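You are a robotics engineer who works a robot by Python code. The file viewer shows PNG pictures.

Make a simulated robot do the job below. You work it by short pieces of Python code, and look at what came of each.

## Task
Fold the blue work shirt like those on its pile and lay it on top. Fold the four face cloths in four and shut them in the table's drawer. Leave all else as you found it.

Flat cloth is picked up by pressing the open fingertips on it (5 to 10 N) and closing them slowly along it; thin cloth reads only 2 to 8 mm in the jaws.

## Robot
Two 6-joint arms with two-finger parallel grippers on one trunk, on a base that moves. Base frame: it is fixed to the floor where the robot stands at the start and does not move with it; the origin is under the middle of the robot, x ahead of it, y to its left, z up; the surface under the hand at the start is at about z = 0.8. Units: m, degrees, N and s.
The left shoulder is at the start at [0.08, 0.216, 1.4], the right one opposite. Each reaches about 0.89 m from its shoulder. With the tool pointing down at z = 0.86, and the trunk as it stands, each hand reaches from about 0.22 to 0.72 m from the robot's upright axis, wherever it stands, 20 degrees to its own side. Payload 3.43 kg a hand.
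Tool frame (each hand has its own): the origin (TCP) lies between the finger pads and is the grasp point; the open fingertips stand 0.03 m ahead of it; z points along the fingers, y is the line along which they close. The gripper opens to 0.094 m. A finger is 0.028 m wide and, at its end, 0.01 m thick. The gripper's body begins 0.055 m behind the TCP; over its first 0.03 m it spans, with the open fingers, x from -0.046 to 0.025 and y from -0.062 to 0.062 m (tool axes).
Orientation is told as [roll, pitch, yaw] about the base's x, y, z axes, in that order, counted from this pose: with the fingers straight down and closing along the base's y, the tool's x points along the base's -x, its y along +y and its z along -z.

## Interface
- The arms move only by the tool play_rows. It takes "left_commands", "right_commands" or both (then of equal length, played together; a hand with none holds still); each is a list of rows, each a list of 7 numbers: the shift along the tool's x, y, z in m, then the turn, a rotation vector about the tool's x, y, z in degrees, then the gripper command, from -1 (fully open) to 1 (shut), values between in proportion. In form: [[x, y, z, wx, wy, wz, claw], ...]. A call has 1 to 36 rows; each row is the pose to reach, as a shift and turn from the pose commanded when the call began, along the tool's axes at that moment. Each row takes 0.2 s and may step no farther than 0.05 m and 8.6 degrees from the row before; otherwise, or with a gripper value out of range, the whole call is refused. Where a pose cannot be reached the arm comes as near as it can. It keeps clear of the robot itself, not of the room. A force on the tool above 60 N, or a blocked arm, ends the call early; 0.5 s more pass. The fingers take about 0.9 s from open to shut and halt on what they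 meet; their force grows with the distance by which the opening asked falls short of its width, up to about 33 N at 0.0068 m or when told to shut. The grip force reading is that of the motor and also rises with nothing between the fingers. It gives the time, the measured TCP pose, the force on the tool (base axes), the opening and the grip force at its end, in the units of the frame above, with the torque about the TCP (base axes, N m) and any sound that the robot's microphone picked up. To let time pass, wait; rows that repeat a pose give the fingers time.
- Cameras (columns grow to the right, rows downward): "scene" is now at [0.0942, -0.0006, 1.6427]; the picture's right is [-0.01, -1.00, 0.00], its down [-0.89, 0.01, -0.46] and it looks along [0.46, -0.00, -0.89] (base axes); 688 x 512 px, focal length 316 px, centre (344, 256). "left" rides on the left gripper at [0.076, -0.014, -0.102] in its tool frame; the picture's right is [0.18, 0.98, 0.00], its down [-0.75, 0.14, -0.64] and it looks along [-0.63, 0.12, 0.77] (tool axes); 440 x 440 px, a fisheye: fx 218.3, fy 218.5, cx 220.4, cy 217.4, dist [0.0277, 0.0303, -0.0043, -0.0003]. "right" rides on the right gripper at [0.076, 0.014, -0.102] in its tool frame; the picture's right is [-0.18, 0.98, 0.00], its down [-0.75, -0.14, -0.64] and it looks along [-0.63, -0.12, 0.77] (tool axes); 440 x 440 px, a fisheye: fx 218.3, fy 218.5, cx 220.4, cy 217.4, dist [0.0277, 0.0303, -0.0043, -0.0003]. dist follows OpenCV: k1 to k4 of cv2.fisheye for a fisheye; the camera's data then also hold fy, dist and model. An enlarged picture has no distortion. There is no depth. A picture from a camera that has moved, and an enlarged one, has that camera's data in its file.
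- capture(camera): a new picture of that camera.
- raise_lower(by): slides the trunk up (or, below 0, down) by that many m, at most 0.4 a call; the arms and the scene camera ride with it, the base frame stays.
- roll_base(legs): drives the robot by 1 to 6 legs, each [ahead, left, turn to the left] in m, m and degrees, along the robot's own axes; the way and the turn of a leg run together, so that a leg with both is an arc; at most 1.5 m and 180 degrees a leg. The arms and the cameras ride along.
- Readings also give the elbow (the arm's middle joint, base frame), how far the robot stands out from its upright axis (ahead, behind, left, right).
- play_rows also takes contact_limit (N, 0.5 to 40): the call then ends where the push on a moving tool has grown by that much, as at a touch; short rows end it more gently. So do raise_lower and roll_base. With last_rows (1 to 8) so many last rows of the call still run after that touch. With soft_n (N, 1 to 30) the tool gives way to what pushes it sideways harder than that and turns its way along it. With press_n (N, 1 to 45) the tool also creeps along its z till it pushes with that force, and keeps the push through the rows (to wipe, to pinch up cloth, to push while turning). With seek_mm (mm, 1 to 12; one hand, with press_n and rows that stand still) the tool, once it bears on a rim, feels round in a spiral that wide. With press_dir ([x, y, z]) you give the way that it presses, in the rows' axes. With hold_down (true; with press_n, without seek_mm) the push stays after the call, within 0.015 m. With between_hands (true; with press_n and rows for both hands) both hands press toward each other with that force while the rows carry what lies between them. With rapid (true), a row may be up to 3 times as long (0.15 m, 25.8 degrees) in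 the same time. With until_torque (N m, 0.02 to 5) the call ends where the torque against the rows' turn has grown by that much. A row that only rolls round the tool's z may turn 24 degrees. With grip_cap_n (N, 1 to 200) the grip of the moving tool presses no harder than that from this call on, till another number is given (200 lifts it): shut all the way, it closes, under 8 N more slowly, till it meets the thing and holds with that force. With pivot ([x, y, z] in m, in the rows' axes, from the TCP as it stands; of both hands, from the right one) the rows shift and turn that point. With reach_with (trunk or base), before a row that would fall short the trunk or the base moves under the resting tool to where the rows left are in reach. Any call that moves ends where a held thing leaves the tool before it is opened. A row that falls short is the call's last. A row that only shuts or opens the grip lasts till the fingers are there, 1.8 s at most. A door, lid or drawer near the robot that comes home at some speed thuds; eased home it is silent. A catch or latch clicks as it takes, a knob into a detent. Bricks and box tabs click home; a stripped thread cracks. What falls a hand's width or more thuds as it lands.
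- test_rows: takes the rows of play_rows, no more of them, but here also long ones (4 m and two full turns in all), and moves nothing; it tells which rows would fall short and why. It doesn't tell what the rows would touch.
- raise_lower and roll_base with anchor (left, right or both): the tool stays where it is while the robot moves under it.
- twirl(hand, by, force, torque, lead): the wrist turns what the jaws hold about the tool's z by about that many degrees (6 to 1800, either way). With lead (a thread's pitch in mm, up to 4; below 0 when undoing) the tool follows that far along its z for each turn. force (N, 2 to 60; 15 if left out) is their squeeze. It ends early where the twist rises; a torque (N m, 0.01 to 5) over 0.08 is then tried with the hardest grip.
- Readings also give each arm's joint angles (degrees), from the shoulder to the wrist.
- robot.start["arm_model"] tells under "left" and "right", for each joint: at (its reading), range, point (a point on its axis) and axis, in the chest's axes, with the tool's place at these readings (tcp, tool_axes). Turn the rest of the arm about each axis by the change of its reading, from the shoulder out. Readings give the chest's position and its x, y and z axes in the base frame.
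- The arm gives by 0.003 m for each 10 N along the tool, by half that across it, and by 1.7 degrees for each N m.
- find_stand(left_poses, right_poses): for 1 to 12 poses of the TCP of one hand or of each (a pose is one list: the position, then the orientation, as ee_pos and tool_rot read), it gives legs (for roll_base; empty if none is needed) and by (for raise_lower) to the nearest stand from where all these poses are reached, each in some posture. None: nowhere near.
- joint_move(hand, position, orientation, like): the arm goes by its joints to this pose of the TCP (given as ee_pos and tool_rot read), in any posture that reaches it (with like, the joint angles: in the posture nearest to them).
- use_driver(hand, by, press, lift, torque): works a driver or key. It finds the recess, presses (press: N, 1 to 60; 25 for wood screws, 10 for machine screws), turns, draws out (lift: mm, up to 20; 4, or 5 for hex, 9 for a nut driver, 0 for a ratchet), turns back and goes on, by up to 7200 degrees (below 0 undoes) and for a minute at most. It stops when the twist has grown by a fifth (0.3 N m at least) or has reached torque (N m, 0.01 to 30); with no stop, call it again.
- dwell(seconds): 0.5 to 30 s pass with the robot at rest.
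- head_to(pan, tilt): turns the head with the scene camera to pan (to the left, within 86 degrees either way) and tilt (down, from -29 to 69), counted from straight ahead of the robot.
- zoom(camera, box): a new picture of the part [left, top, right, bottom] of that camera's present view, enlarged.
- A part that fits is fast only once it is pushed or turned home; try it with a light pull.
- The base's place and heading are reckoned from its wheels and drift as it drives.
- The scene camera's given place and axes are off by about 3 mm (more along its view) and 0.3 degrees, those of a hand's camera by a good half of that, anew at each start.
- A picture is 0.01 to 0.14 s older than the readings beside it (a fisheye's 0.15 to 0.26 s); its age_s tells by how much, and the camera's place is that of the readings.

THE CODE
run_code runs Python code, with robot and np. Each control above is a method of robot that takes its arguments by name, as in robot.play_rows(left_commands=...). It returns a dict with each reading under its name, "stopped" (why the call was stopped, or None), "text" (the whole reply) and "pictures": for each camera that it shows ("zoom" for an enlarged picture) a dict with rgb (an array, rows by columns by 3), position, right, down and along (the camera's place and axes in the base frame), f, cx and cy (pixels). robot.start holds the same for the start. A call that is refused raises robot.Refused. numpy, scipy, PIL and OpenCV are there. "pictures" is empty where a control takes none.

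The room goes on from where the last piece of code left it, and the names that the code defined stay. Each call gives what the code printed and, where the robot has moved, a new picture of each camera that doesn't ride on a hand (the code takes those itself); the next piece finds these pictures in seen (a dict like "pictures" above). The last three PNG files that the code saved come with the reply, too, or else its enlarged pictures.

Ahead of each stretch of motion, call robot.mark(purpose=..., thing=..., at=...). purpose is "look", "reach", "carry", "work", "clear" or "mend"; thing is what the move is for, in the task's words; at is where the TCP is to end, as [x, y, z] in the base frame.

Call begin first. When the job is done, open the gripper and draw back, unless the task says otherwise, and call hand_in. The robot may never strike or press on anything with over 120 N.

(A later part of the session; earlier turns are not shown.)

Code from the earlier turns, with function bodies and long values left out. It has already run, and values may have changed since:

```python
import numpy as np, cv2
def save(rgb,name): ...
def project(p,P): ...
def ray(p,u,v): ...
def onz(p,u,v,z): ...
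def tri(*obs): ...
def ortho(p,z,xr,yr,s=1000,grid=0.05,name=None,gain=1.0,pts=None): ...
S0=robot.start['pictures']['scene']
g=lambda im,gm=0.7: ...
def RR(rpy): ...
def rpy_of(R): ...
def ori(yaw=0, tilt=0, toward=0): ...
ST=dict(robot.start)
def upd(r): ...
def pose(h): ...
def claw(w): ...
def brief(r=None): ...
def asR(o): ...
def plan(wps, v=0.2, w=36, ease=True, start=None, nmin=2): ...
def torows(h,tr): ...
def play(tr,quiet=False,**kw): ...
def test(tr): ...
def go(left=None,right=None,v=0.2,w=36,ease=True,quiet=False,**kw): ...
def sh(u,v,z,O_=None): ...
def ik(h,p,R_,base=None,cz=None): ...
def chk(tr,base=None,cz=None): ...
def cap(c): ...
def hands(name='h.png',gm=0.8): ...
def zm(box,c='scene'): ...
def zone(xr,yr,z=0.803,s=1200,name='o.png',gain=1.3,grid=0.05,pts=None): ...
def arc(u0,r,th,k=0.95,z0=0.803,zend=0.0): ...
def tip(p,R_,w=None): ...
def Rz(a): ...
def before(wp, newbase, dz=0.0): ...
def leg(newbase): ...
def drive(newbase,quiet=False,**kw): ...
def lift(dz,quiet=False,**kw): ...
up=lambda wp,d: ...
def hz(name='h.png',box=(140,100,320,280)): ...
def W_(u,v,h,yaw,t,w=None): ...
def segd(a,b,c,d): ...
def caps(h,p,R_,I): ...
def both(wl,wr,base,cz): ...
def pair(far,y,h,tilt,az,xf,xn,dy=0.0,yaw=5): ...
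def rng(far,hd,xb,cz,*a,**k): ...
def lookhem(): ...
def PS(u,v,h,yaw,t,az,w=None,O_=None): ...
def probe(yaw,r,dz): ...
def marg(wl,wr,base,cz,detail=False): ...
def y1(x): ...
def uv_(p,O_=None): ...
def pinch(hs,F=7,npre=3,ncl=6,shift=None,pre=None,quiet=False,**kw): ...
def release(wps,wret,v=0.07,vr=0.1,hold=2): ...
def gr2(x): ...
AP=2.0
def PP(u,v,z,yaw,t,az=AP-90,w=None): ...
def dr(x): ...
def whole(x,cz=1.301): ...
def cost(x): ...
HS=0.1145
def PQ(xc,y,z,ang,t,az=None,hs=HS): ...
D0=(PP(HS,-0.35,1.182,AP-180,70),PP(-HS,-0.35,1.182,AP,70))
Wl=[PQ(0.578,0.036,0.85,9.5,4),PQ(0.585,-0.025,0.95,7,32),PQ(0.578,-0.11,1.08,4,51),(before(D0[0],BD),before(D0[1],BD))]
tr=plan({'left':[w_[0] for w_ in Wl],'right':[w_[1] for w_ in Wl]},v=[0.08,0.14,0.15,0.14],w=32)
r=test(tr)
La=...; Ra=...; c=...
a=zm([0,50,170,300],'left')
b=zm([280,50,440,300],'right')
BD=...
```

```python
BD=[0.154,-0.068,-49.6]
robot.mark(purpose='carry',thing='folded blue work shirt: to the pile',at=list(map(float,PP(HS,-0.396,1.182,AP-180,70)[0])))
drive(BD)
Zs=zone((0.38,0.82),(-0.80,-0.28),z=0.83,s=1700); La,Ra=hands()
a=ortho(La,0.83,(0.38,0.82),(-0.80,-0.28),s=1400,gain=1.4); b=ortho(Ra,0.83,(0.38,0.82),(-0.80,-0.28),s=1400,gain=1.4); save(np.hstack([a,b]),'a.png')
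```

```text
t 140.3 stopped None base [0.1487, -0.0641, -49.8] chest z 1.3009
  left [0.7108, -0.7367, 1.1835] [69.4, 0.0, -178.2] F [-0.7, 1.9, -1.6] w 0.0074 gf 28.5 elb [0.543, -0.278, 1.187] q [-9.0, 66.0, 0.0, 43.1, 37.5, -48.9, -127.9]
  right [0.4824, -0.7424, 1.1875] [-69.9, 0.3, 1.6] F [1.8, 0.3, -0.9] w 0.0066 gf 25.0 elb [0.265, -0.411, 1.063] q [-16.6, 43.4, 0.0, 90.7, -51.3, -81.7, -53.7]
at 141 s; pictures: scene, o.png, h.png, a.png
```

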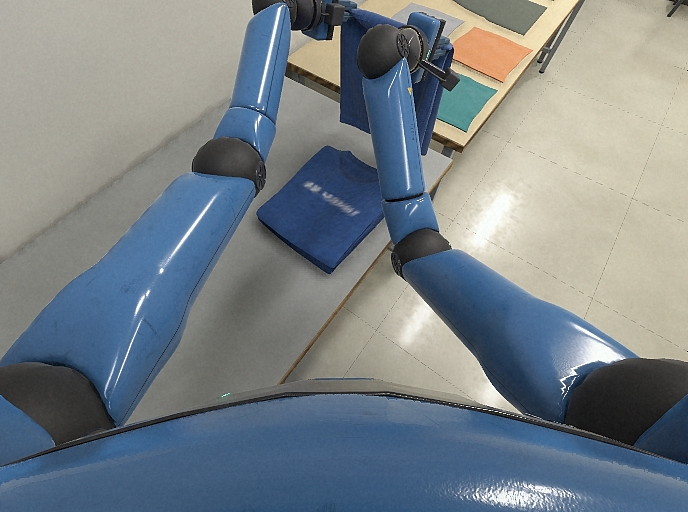

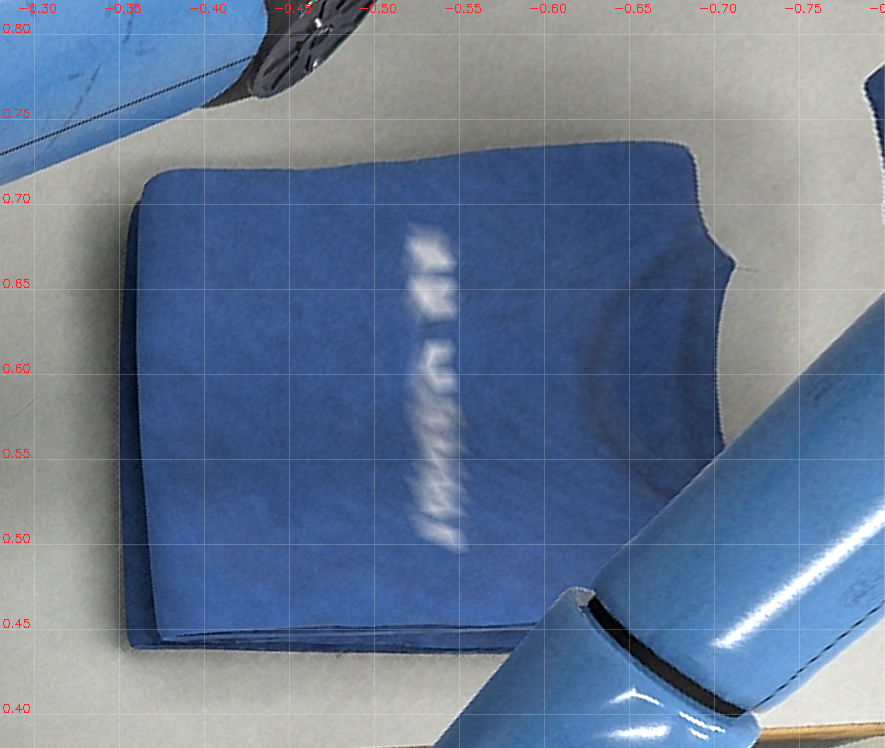

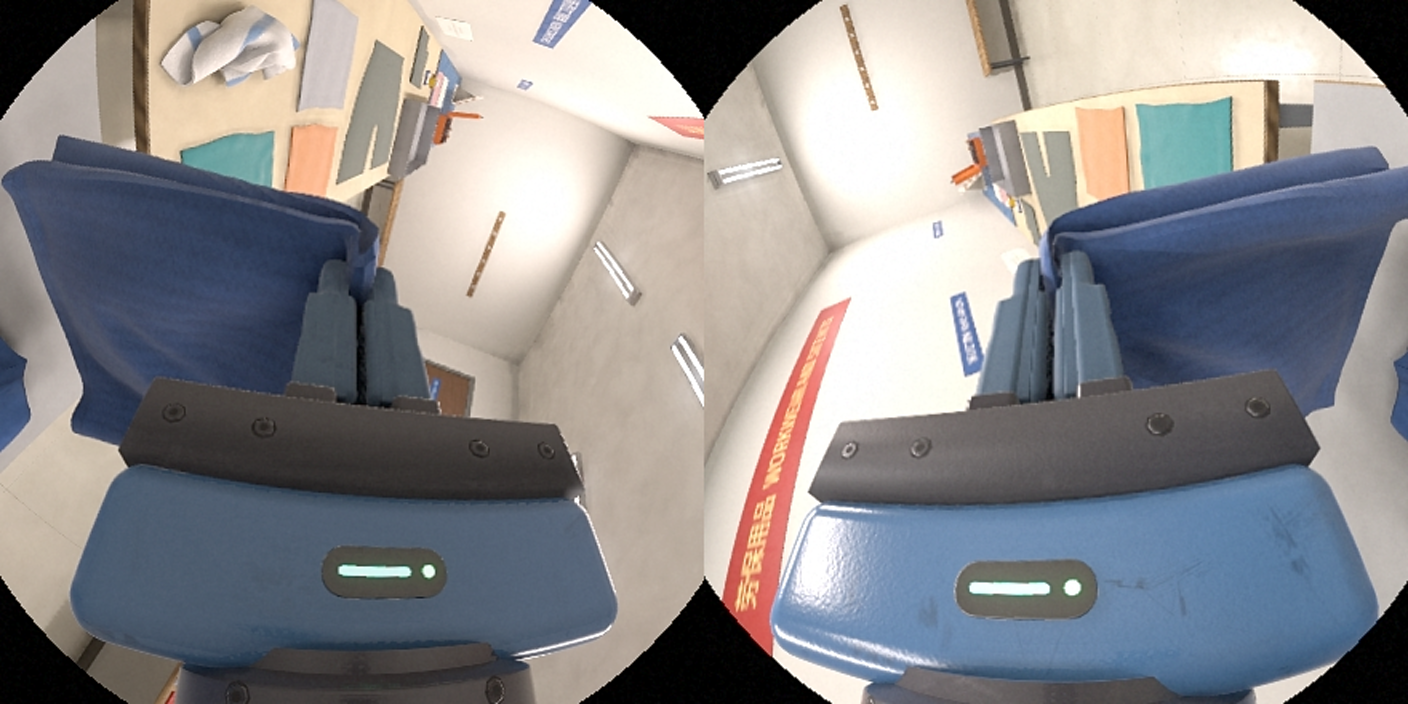

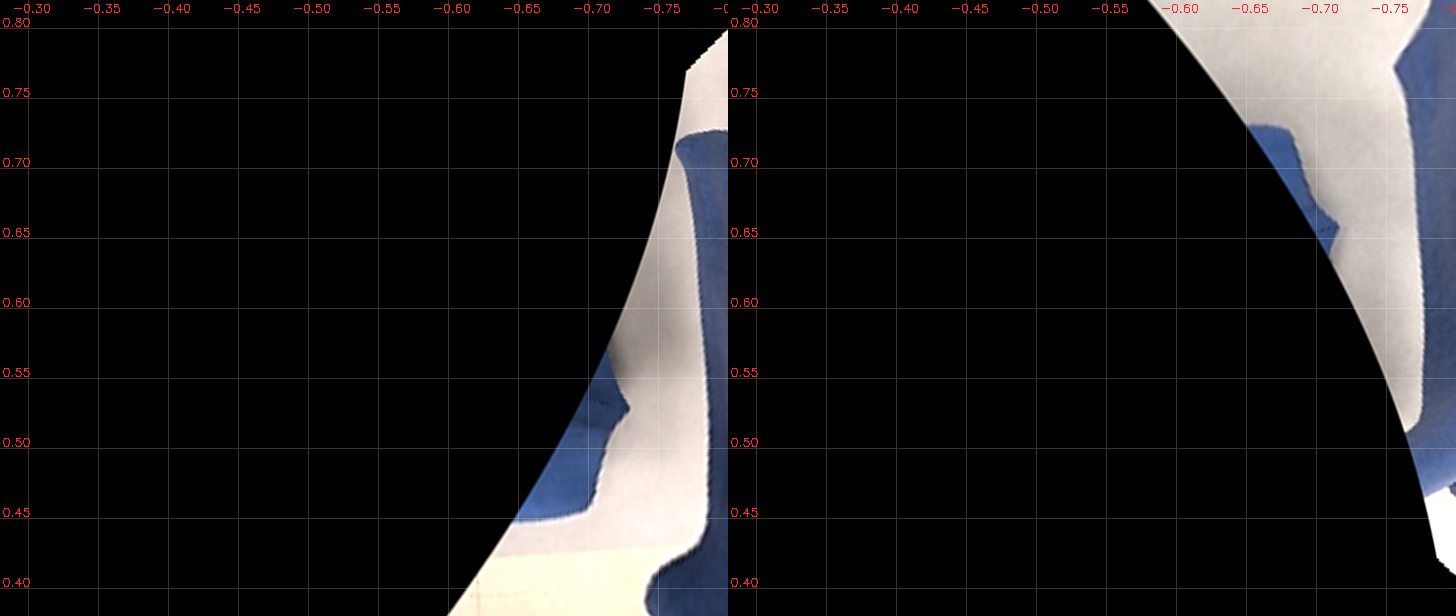

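```python
AP=2.3; UP=Rz(AP)@[1,0,0]; VP=Rz(AP)@[0,1,0]; OP=np.array([0.584,-0.366,0])
def PPw(v,z,t,w=None,hs=HS): return PP(hs,v,z,AP-180,t,AP-90,w),PP(-hs,v,z,AP,t,AP-90,w)
Wd=[PPw(-0.375,1.142,66),PPw(-0.31,1.124,60),PPw(-0.24,1.072,52),PPw(-0.145,0.985,47),PPw(-0.045,0.874,47)]
tr=plan({'left':[w_[0] for w_ in Wd],'right':[w_[1] for w_ in Wd]},v=[0.09,0.09,0.1,0.11,0.11]); chk(tr); r=test(tr)
if 'every row' in r['text']:
    robot.mark(purpose='carry',thing='folded blue work shirt: lay it on the pile',at=list(map(float,Wd[-1][0][0])))
    play(tr); Zs=zone((0.38,0.82),(-0.80,-0.28),z=0.85,s=1700); La,Ra=hands()
```

```text
left n 25 reach 0.654/.68 flex 101/147 wrist 86/115 yaw -9..13 roll -37..-28 q7 -137..-118 elbow z 0.95
right n 25 reach 0.527/.68 flex 107/147 wrist 107/115 yaw 17..52 roll -51..-48 q7 15..54 elbow z 0.96
every row is in reach
t 147.0 stopped None base [0.1487, -0.0643, -49.8] chest z 1.3008
  left [0.6987, -0.3858, 0.8941] [47.3, 0.0, -177.7] F [-1.3, 1.3, -1.8] w 0.0074 gf 29.6 elb [0.447, -0.047, 0.952] q [12.3, 11.0, 0.0, 100.3, 35.1, -78.9, -136.8]
  right [0.4701, -0.3942, 0.8939] [-47.1, 0.0, 2.4] F [2.9, -0.3, 1.2] w 0.0066 gf 24.8 elb [0.153, -0.256, 0.957] q [-52.0, 13.4, 0.0, 97.2, -48.9, -103.7, -15.5]
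  > left joints allow a turn about the tool's z of: [30.0, -300.0] | right joints allow a turn about the tool's z of: [180.0, -150.0]
at 147 s; pictures: scene, o.png, h.png
```

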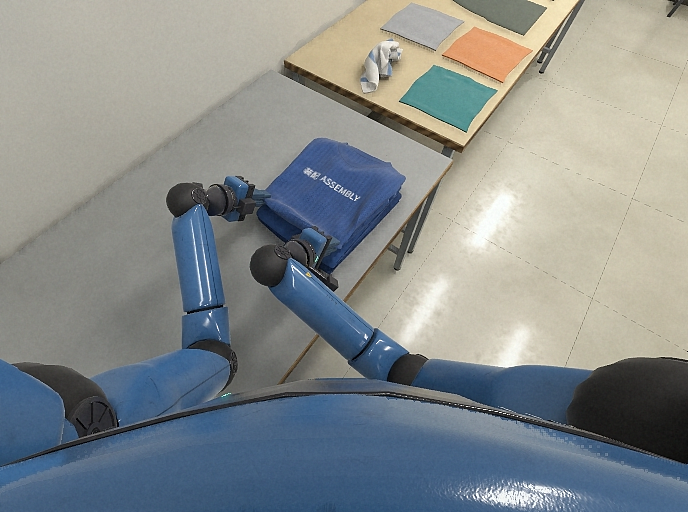

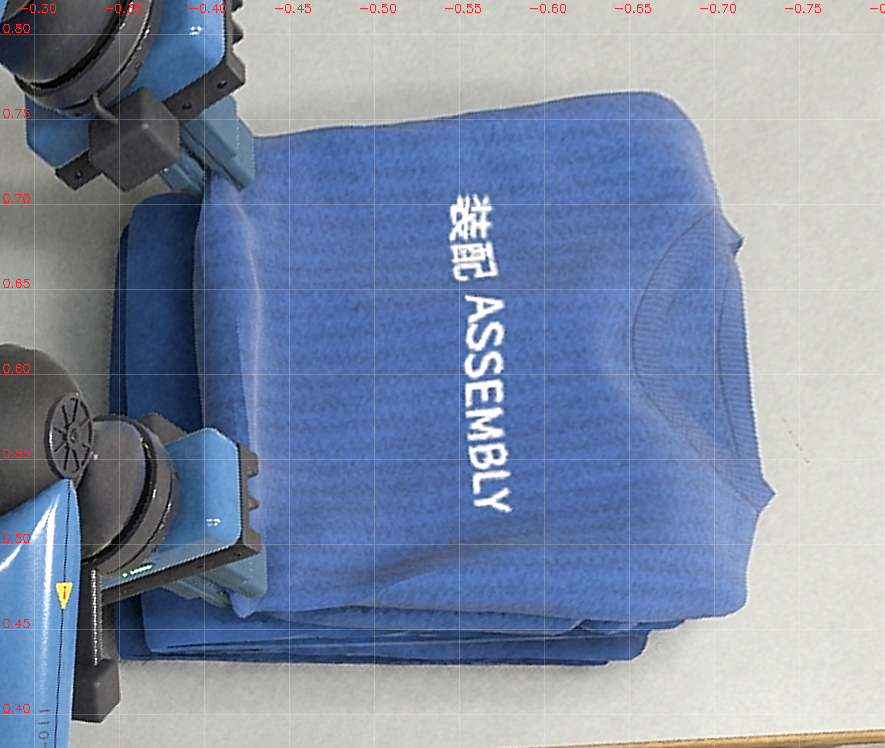

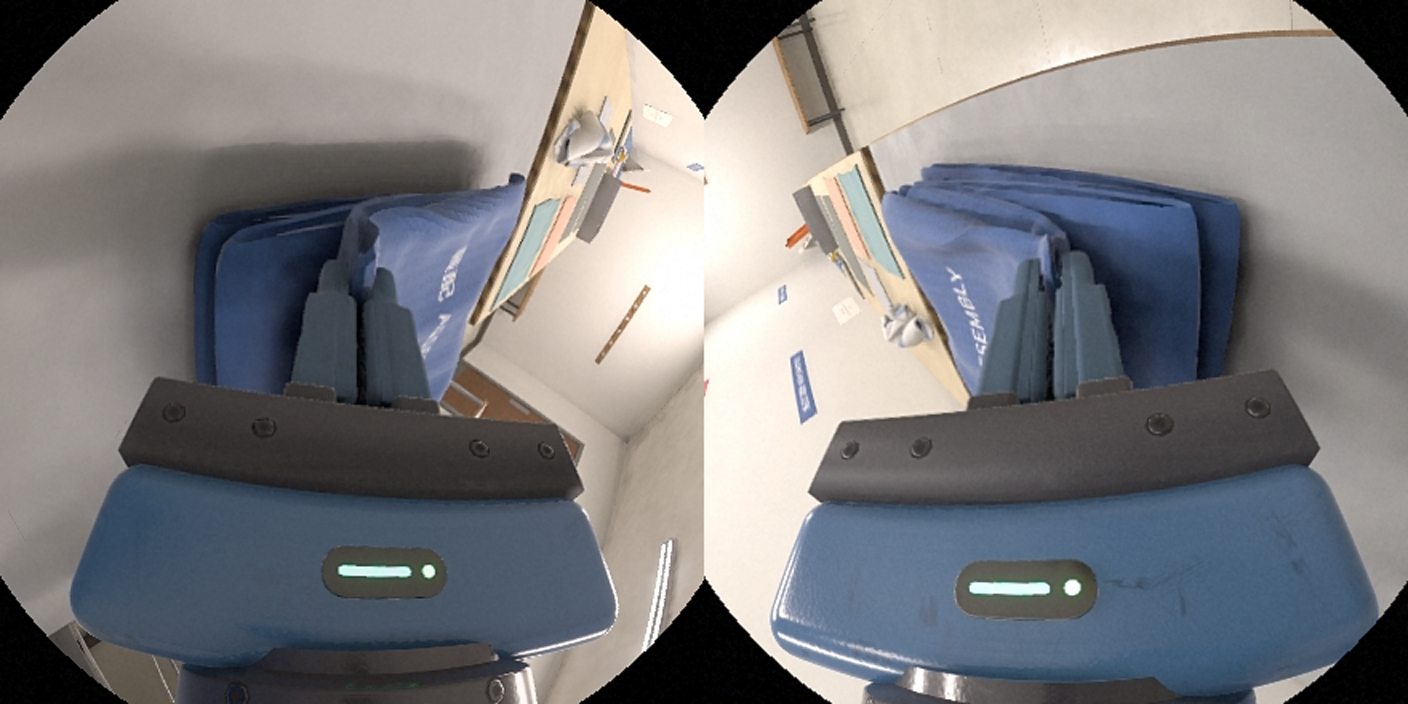

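```python
eL=PP(HS-0.010,-0.022,0.864,AP-181.5,44,AP-90); eR=PP(-HS-0.010,-0.016,0.864,AP-1.5,43,AP-90)
tr=plan({'left':[eL],'right':[eR]},v=0.05); chk(tr); r=test(tr)
if 'every row' in r['text']:
    play(tr); Zs=zone((0.38,0.82),(-0.80,-0.28),z=0.85,s=1700); La,Ra=hands()
```

```text
left n 6 reach 0.490/.68 flex 104/147 wrist 83/115 yaw 13..13 roll -35..-33 q7 -138..-137 elbow z 0.95
right n 6 reach 0.505/.68 flex 100/147 wrist 107/115 yaw 53..55 roll -49..-46 q7 12..15 elbow z 0.95
every row is in reach
t 148.8 stopped None base [0.1487, -0.0643, -49.8] chest z 1.3008
  left [0.6888, -0.3627, 0.8857] [43.8, 1.1, -178.5] F [-1.4, 1.2, -0.4] w 0.0074 gf 29.3 elb [0.435, -0.036, 0.948] q [13.0, 8.5, 0.0, 103.8, 32.6, -82.2, -137.7]
  right [0.4596, -0.3673, 0.8865] [-42.9, -1.1, 1.2] F [1.1, 0.3, 0.0] w 0.0066 gf 25.0 elb [0.145, -0.252, 0.954] q [-54.3, 12.1, 0.0, 99.5, -45.4, -107.0, -12.0]
  > left joints allow a turn about the tool's z of: [30.0, -310.0] | right joints allow a turn about the tool's z of: [180.0, -160.0]
at 149 s; pictures: scene, o.png, h.png
```

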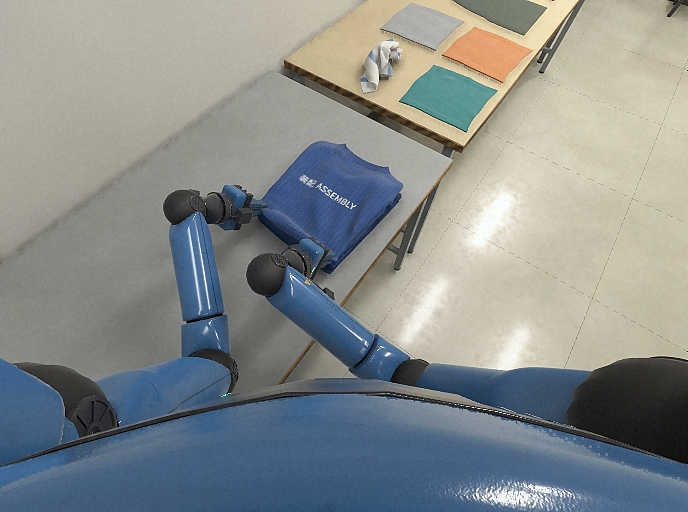

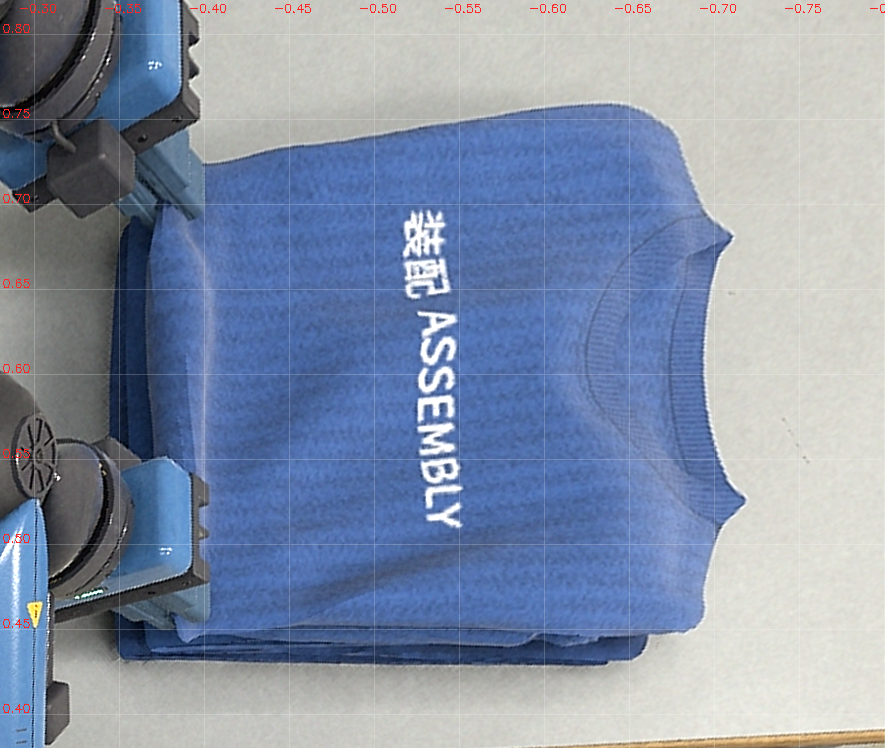

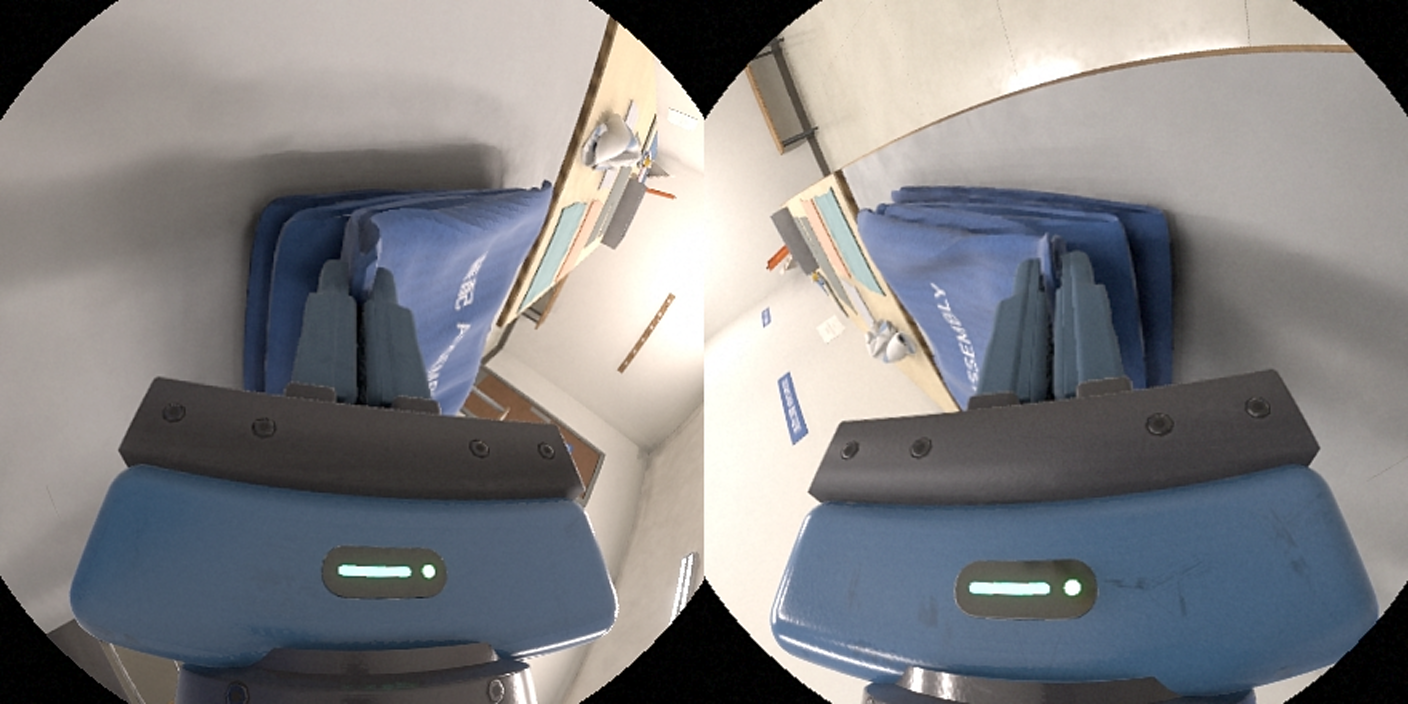

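```python
pl,Rl=pose('left'); pr,Rr=pose('right')
robot.mark(purpose='clear',thing='folded blue work shirt: let go on the pile',at=list(map(float,pl+[0,0.12,0.003])))
tr=plan({'left':[(pl+[0,0,0.003],None,0.034)],'right':[(pr+[0,0,0.003],None,0.034)]},ease=False,nmin=3)
for h in tr: tr[h]+=[tr[h][-1]]*2
play(tr,quiet=True)
b=ST['robot x, y, heading']; drive([b[0]-0.01,b[1]+0.13,b[2]])
Zs=zone((0.38,0.82),(-0.80,-0.28),z=0.85,s=1700); La,Ra=hands()
save(g(Zs['rgb'],0.75),'a.png')
```

```text
t 153.5 stopped None base [0.1346, 0.0694, -49.7] chest z 1.3009
  left [0.6792, -0.2309, 0.8889] [43.8, 1.1, -178.9] F [-1.2, 1.3, -0.4] w 0.0339 gf 0.1 elb [0.427, 0.094, 0.948] q [13.2, 8.8, 0.0, 104.0, 32.9, -83.0, -138.0]
  right [0.4501, -0.2356, 0.8897] [-43.0, -1.1, 1.3] F [-0.2, 0.0, 0.5] w 0.0343 gf 0.1 elb [0.137, -0.121, 0.955] q [-54.4, 12.3, 0.0, 99.8, -45.6, -107.3, -12.4]
at 153 s; pictures: scene, o.png, h.png, a.png
```

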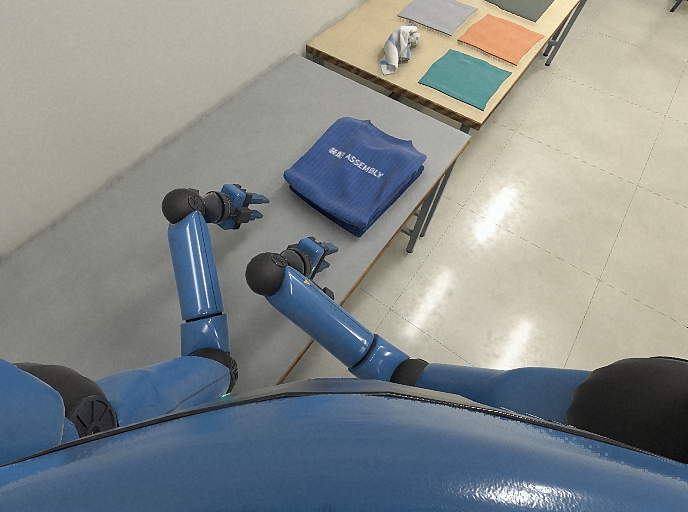

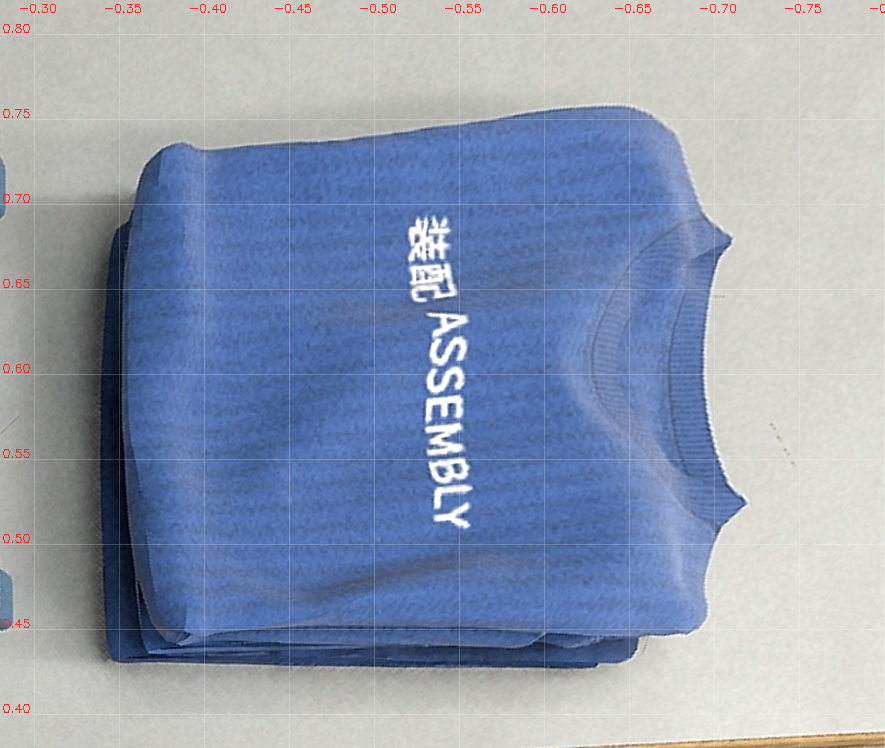

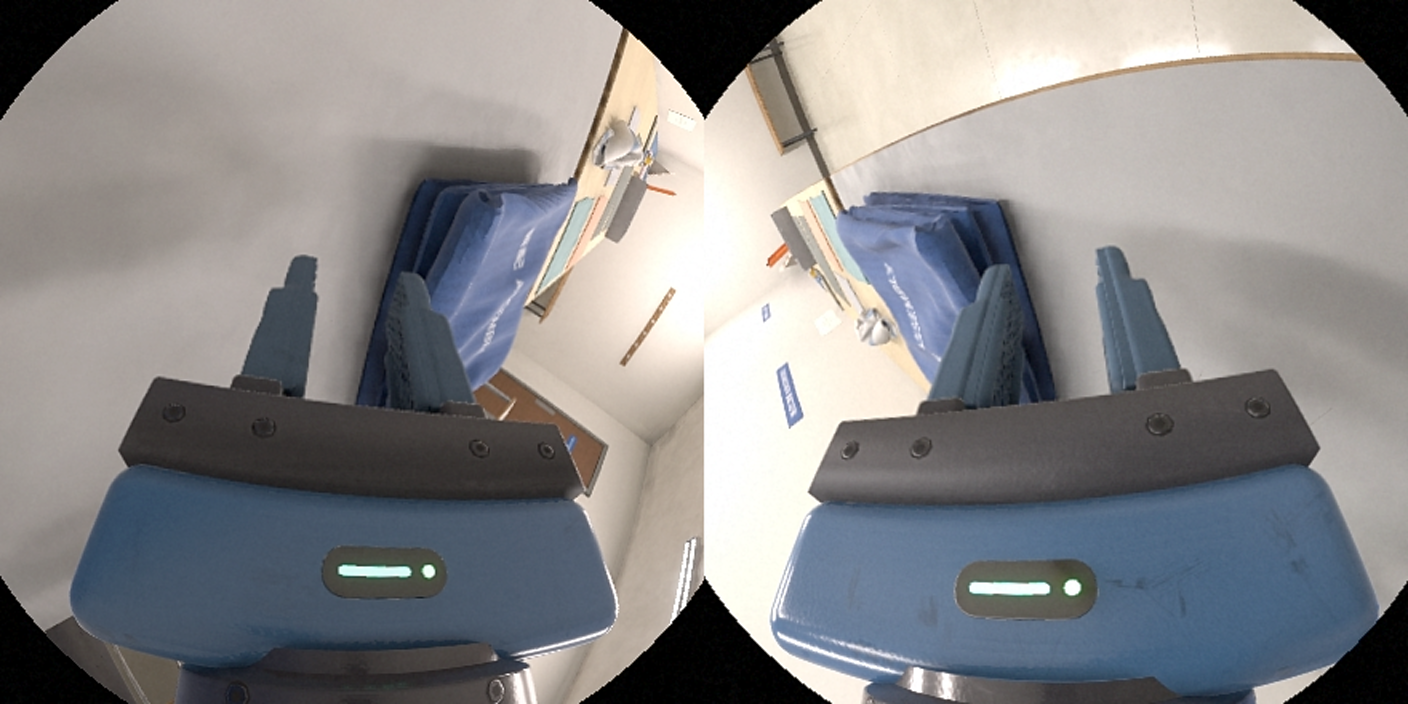

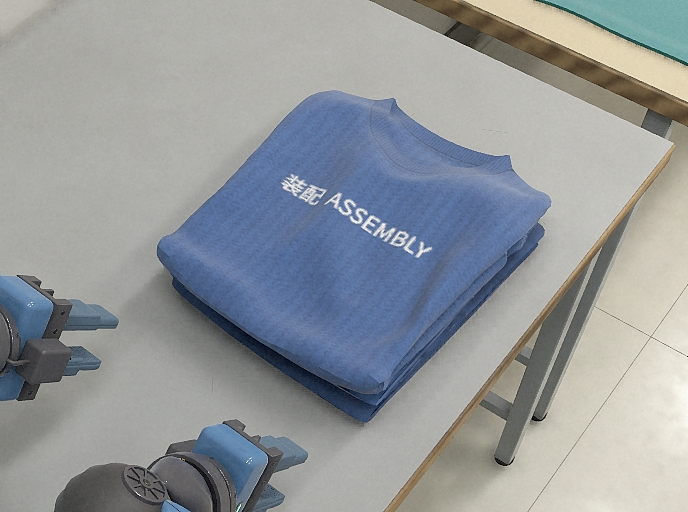

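```python
robot.mark(purpose='reach',thing='white face cloth',at=[0.61,0.68,0.84])
drive([-0.05,0.555,1.0])
S=cap('scene'); c=zm([130,60,560,380]); save(g(c['rgb'],0.8),'a.png'); La,Ra=hands()
```

```text
t 157.5 stopped None base [-0.0408, 0.5447, 2.9] chest z 1.3008
  left [0.5266, 0.7932, 0.8884] [43.7, 1.1, -126.4] F [-1.9, -0.5, -0.4] w 0.0339 gf 0.0 elb [0.114, 0.792, 0.948] q [13.2, 8.8, 0.0, 104.0, 32.9, -83.0, -138.0]
  right [0.3909, 0.6086, 0.8893] [-42.9, -1.1, 53.8] F [0.7, 0.7, 1.3] w 0.0343 gf 0.1 elb [0.108, 0.431, 0.955] q [-54.4, 12.3, 0.0, 99.8, -45.6, -107.3, -12.4]
at 158 s; pictures: scene, a.png, h.png
```

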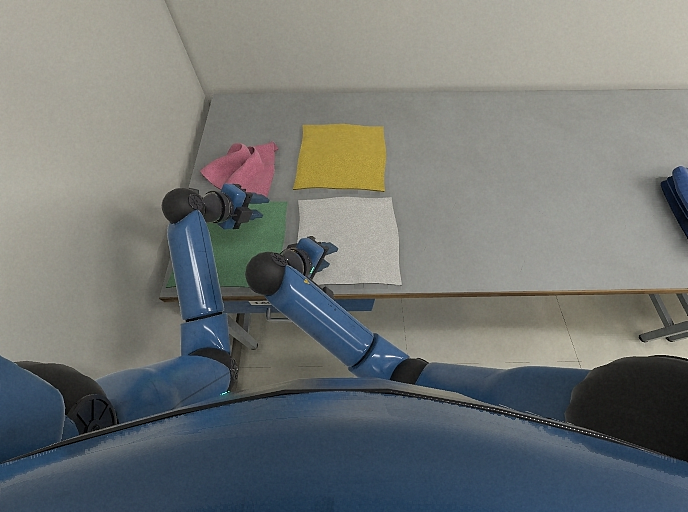

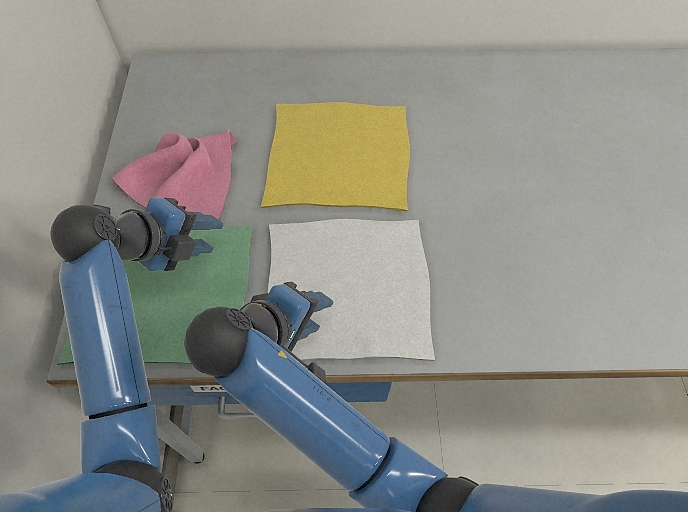

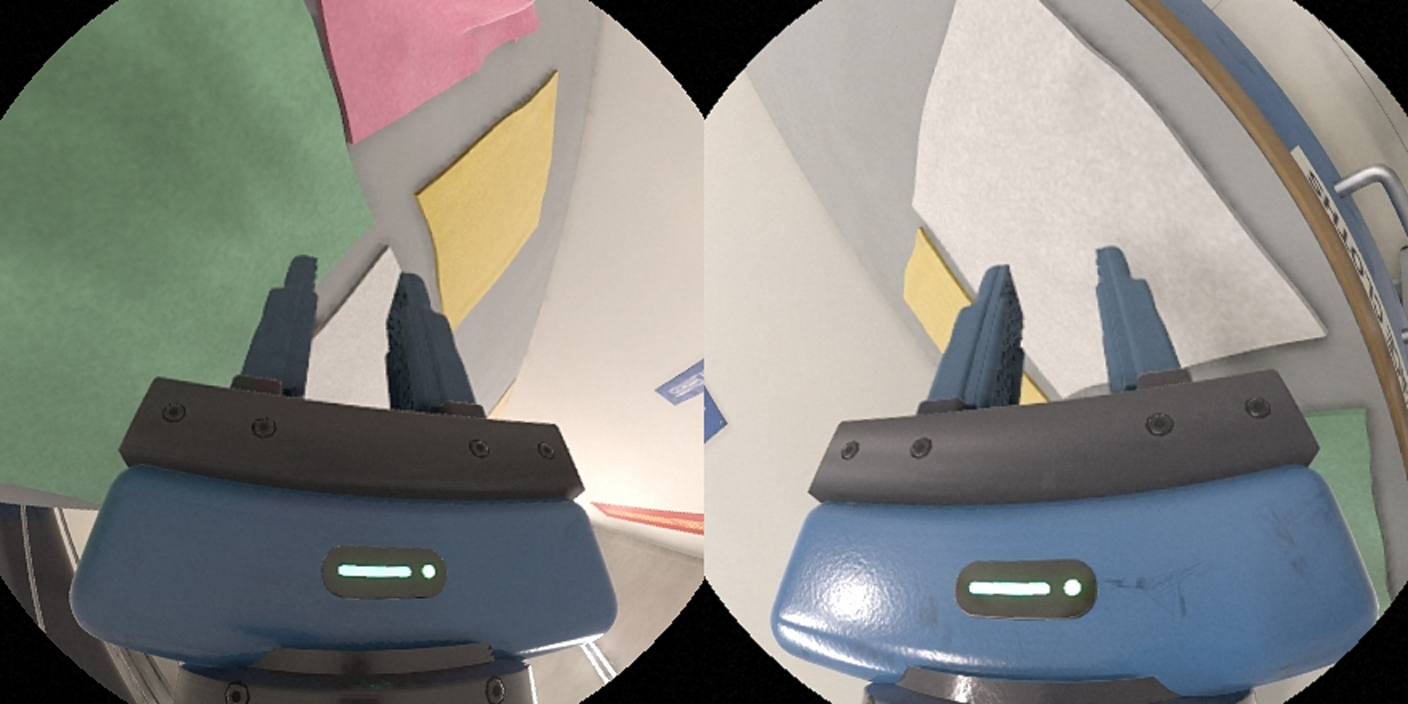

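```python
Zs=zone((0.25,1.0),(0.3,1.15),z=0.804,s=1300,gain=1.15)
def corners(p,col,z=0.804,xr=(0.3,1.0),yr=(0.0,1.1)):
    pass
print('white',[np.round(onz(c,u,v,0.804),3)[:2] for u,v in((269,224),(419,219),(435,360))],np.round(onz(Ra,(1326-704)/1.6,333/1.6,0.804),3))
print('yellow',[np.round(onz(c,u,v,0.804),3)[:2] for u,v in((276,103),(406,107),(408,210),(261,207))])
print('green',[np.round(onz(c,u,v,0.804),3)[:2] for u,v in((252,227),(57,363))],np.round(onz(Ra,(1365-704)/1.6,409/1.6,0.804),3))
print('table corners',onz(c,47,380,0.80),onz(c,132,54,0.80),onz(c,688,370,0.8))
# wall: the room's vertical corner and the skirting
for u,v in((163,0),(205,95)): print('corner ray',ray(S,u,v)/np.hypot(*ray(S,u,v)[:2]),S['position'])
print('skirting',onz(S,237,385,0),onz(S,240,330,0),onz(S,231,385,0.1),'foot',onz(c,200,460,0.02))
d=zm([215,280,390,345]); save(g(d['rgb'],0.7),'a.png')
print('handle post right',tri((Ra,(1339-704)/1.6,188/1.6),(S0,128,333)))
```

```text
white [array([0.614, 0.705]), array([0.635, 0.433]), array([0.359, 0.416])] [0.337 0.681 0.804]
yellow [array([0.929, 0.724]), array([0.927, 0.45 ]), array([0.655, 0.452]), array([0.652, 0.724])]
green [array([0.606, 0.735]), array([0.331, 1.01 ])] [0.33  0.729 0.804]
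table corners [0.3043964  1.01928876 0.8       ] [1.08128677 1.06589938 0.8       ] [0.35821618 0.02060022 0.8       ]
corner ray [ 0.88234107  0.4706105  -0.39108731] [0.0516 0.5501 1.5436]
corner ray [ 0.88365226  0.46814387 -0.64292553] [0.0516 0.5501 1.5436]
skirting [0.17448412 1.04270803 0.        ] [0.42451329 1.07663717 0.        ] [0.16556592 1.03628759 0.1       ] foot [0.33987449 0.98312794 0.02      ]
handle post right (array([0.32752652, 0.64206181, 0.70059184]), [array([-3.6,  1.1]), array([-0.5,  1.4])])
at 158 s; pictures: o.png, a.png
```

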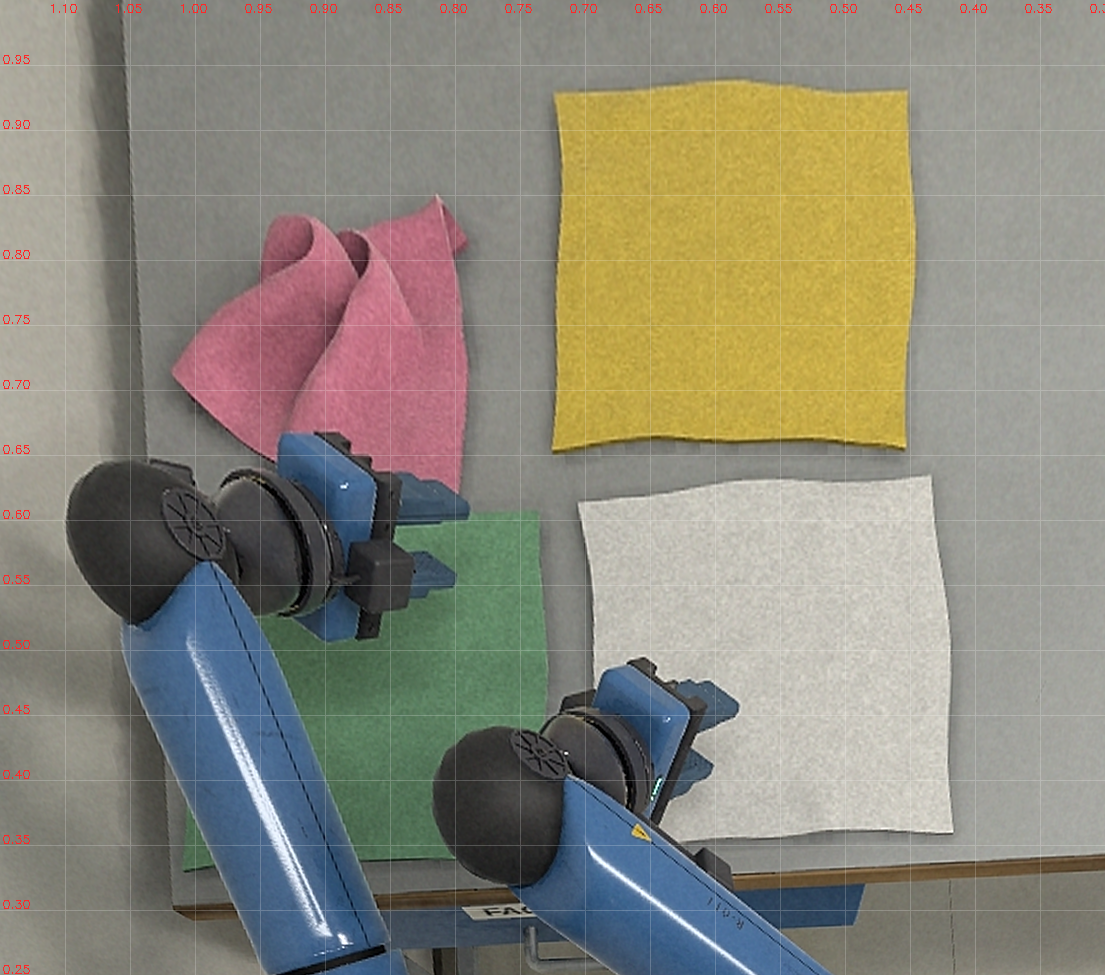

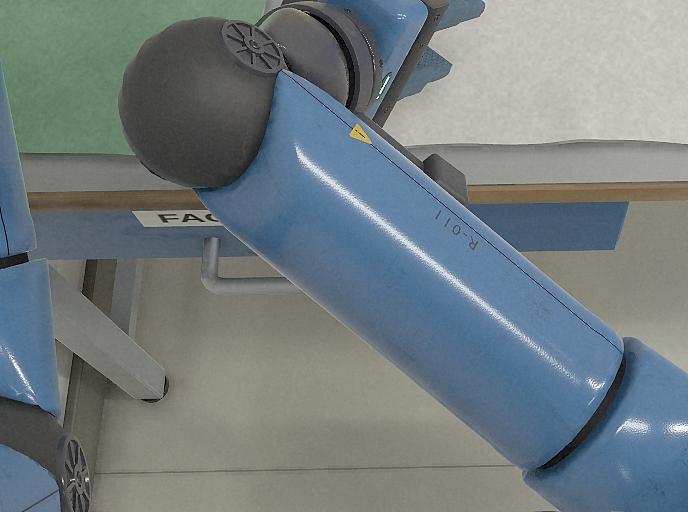

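```python
class Cl:
    def __init__(s,NL,NR,FL,FR):
        s.NL,s.NR,s.FL,s.FR=[np.array([p[0],p[1],0.]) for p in(NL,NR,FL,FR)]
        u=(s.FL-s.NL)+(s.FR-s.NR); v=(s.NL-s.NR)+(s.FL-s.FR)
        a=(np.degrees(np.arctan2(u[1],u[0]))+np.degrees(np.arctan2(v[1],v[0]))-90)/2
        s.A=a; s.U=Rz(a)@[1,0,0]; s.V=Rz(a)@[0,1,0]
    def wp(s,h,f,hh,t,w=None,ins=0.019):
        # f: distance from the near corner toward the far corner, on that hand's side
        N,F=(s.NL,s.FL) if h=='left' else (s.NR,s.FR); sg=1 if h=='left' else -1
        e=(F-N)/np.linalg.norm(F-N)
        return tip(N+e*f-sg*ins*s.V+[0,0,0.804+hh],ori(s.A-90*sg,t,s.A),w)
    def L(s,h): return np.linalg.norm(s.FL-s.NL if h=='left' else s.FR-s.NR)
HS2=('left','right')
def fold1_path(C,fe=0.052):
    return {h:[C.wp(h,f,hh,t) for f,hh,t in((0.218,0.045,12),(0.175,0.078,26),(0.125,0.082,39),(0.08,0.06,49),(fe,0.030,56))] for h in HS2}
CW=Cl((0.339,0.688),(0.359,0.416),(0.614,0.705),(0.635,0.433)); print(CW.A,CW.L('left'),CW.L('right'))
b=ST['robot x, y, heading']; cz=ST['chest position'][2]
gp={h:CW.wp(h,CW.L(h)-0.024,0.003,0,0.036) for h in HS2}; fp=fold1_path(CW)
print(marg(gp['left'],gp['right'],b,cz,True),[marg(a,c_,b,cz,True) for a,c_ in zip(fp['left'],fp['right'])])
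tr=plan({h:[CW.wp(h,CW.L(h)-0.026,0.035,0,0.036)] for h in HS2},v=0.18,w=38); chk(tr); r=test(tr)
if 'every row' in r['text']:
    robot.mark(purpose='reach',thing='white face cloth: far corners',at=list(map(float,gp['left'][0])))
    play(tr); La,Ra=hands()
    c=zm([215,280,390,345]); save(g(c['rgb'],0.7),'a.png')
```

```text
3.9205576207096655 0.27552495349786377 0.27652305509667724
(16.7, 'Lwrist') [(12.6, 'Lwrist'), (16.8, 'Lwrist'), (14.1, 'Relb'), (16.2, 'Lelb'), (20.1, 'Lelb')]
left n 10 reach 0.611/.68 flex 104/147 wrist 104/115 yaw -11..12 roll -31..0 q7 -136..-78 elbow z 0.95
right n 10 reach 0.614/.68 flex 103/147 wrist 107/115 yaw 9..53 roll -44..0 q7 14..82 elbow z 0.95
every row is in reach
t 160.8 stopped None base [-0.0411, 0.545, 2.9] chest z 1.3008
  left [0.5882, 0.6858, 0.8692] [0.1, 0.0, -86.1] F [-1.1, -0.2, 0.2] w 0.0371 gf 0.0 elb [0.273, 0.731, 1.036] q [-10.9, 37.5, 0.0, 66.1, 0.0, -103.5, -77.8]
  right [0.6071, 0.4513, 0.8693] [-0.1, 0.0, 94.1] F [-1.2, 1.4, -0.1] w 0.0371 gf 0.1 elb [0.295, 0.387, 1.04] q [-8.9, 38.4, 0.0, 64.5, -0.1, -102.8, -82.5]
  > left joints allow a turn about the tool's z of: [90.0, -250.0] | right joints allow a turn about the tool's z of: [250.0, -90.0]
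at 161 s; pictures: scene, h.png, a.png
```

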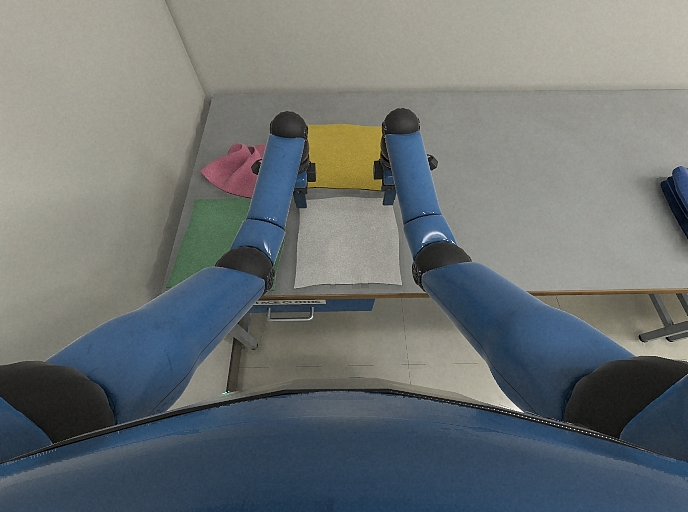

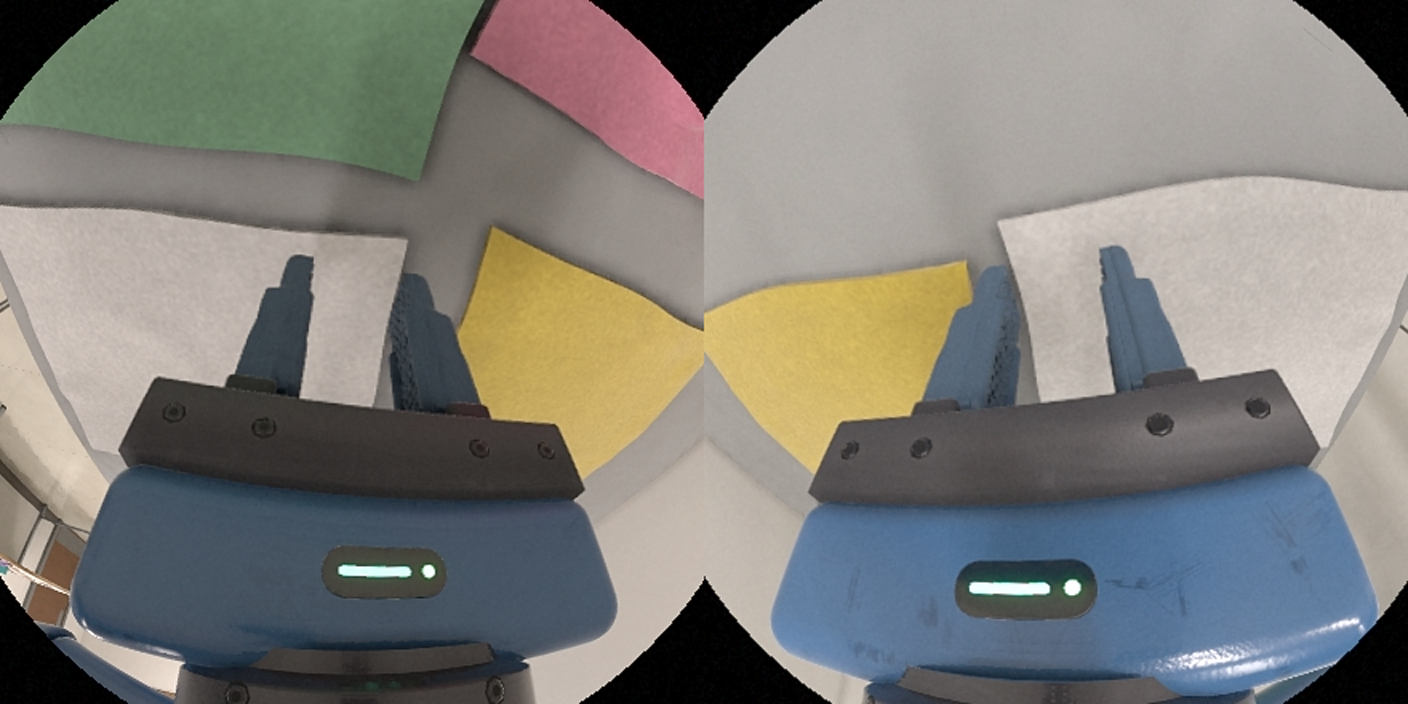

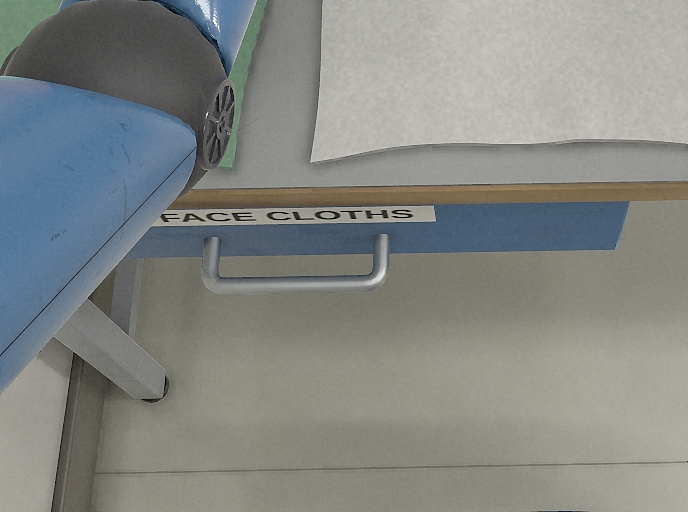

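```python
Zdr=c
def hL(u,v,z=0.804): return onz(La,u/1.6,v/1.6,z)
def hR(u,v,z=0.804): return onz(Ra,(u-704)/1.6,v/1.6,z)
FL=hL(407,240); FR=hR(998,221); NL=onz(c,311,162,0.804); print(FL,FR,NL)
CW=Cl(NL,(0.359,0.416),FL,FR); print(CW.A,CW.L('left'),CW.L('right'))
def grab_far(C,name):
    gp={h:C.wp(h,C.L(h)-0.024,0.003,0,0.036) for h in HS2}
    robot.mark(purpose='reach',thing=name+': pinch the far corners',at=list(map(float,gp['left'][0])))
    play(plan({h:[gp[h]] for h in HS2},v=0.07),quiet=True)
    return pinch(HS2,shift={h:-0.014*C.U for h in HS2})
grab_far(CW,'white face cloth'); hz();
```

```text
[0.612993  0.7013842 0.804    ] [0.63441417 0.42830844 0.804     ] [0.33836118 0.68748917 0.804     ]
3.571979795764463 0.27498310363540196 0.27568907335161913
t 164.3 stopped None base [-0.0411, 0.545, 2.9] chest z 1.3009
  left [0.577, 0.6799, 0.8336] [0.6, -0.3, -86.4] F [2.0, -0.7, 6.8] w 0.0 gf 26.0 elb [0.26, 0.73, 1.024] q [-11.6, 34.8, 0.0, 64.4, 0.2, -98.5, -77.5]
  right [0.5971, 0.4462, 0.8335] [-0.6, -0.1, 93.6] F [2.5, 0.1, 6.4] w 0.0 gf 19.0 elb [0.282, 0.383, 1.028] q [-8.6, 35.5, 0.0, 63.0, 0.0, -98.0, -82.3]
  > left joints allow a turn about the tool's z of: [90.0, -250.0] | right joints allow a turn about the tool's z of: [250.0, -90.0]
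at 164 s; pictures: scene, h.png
```

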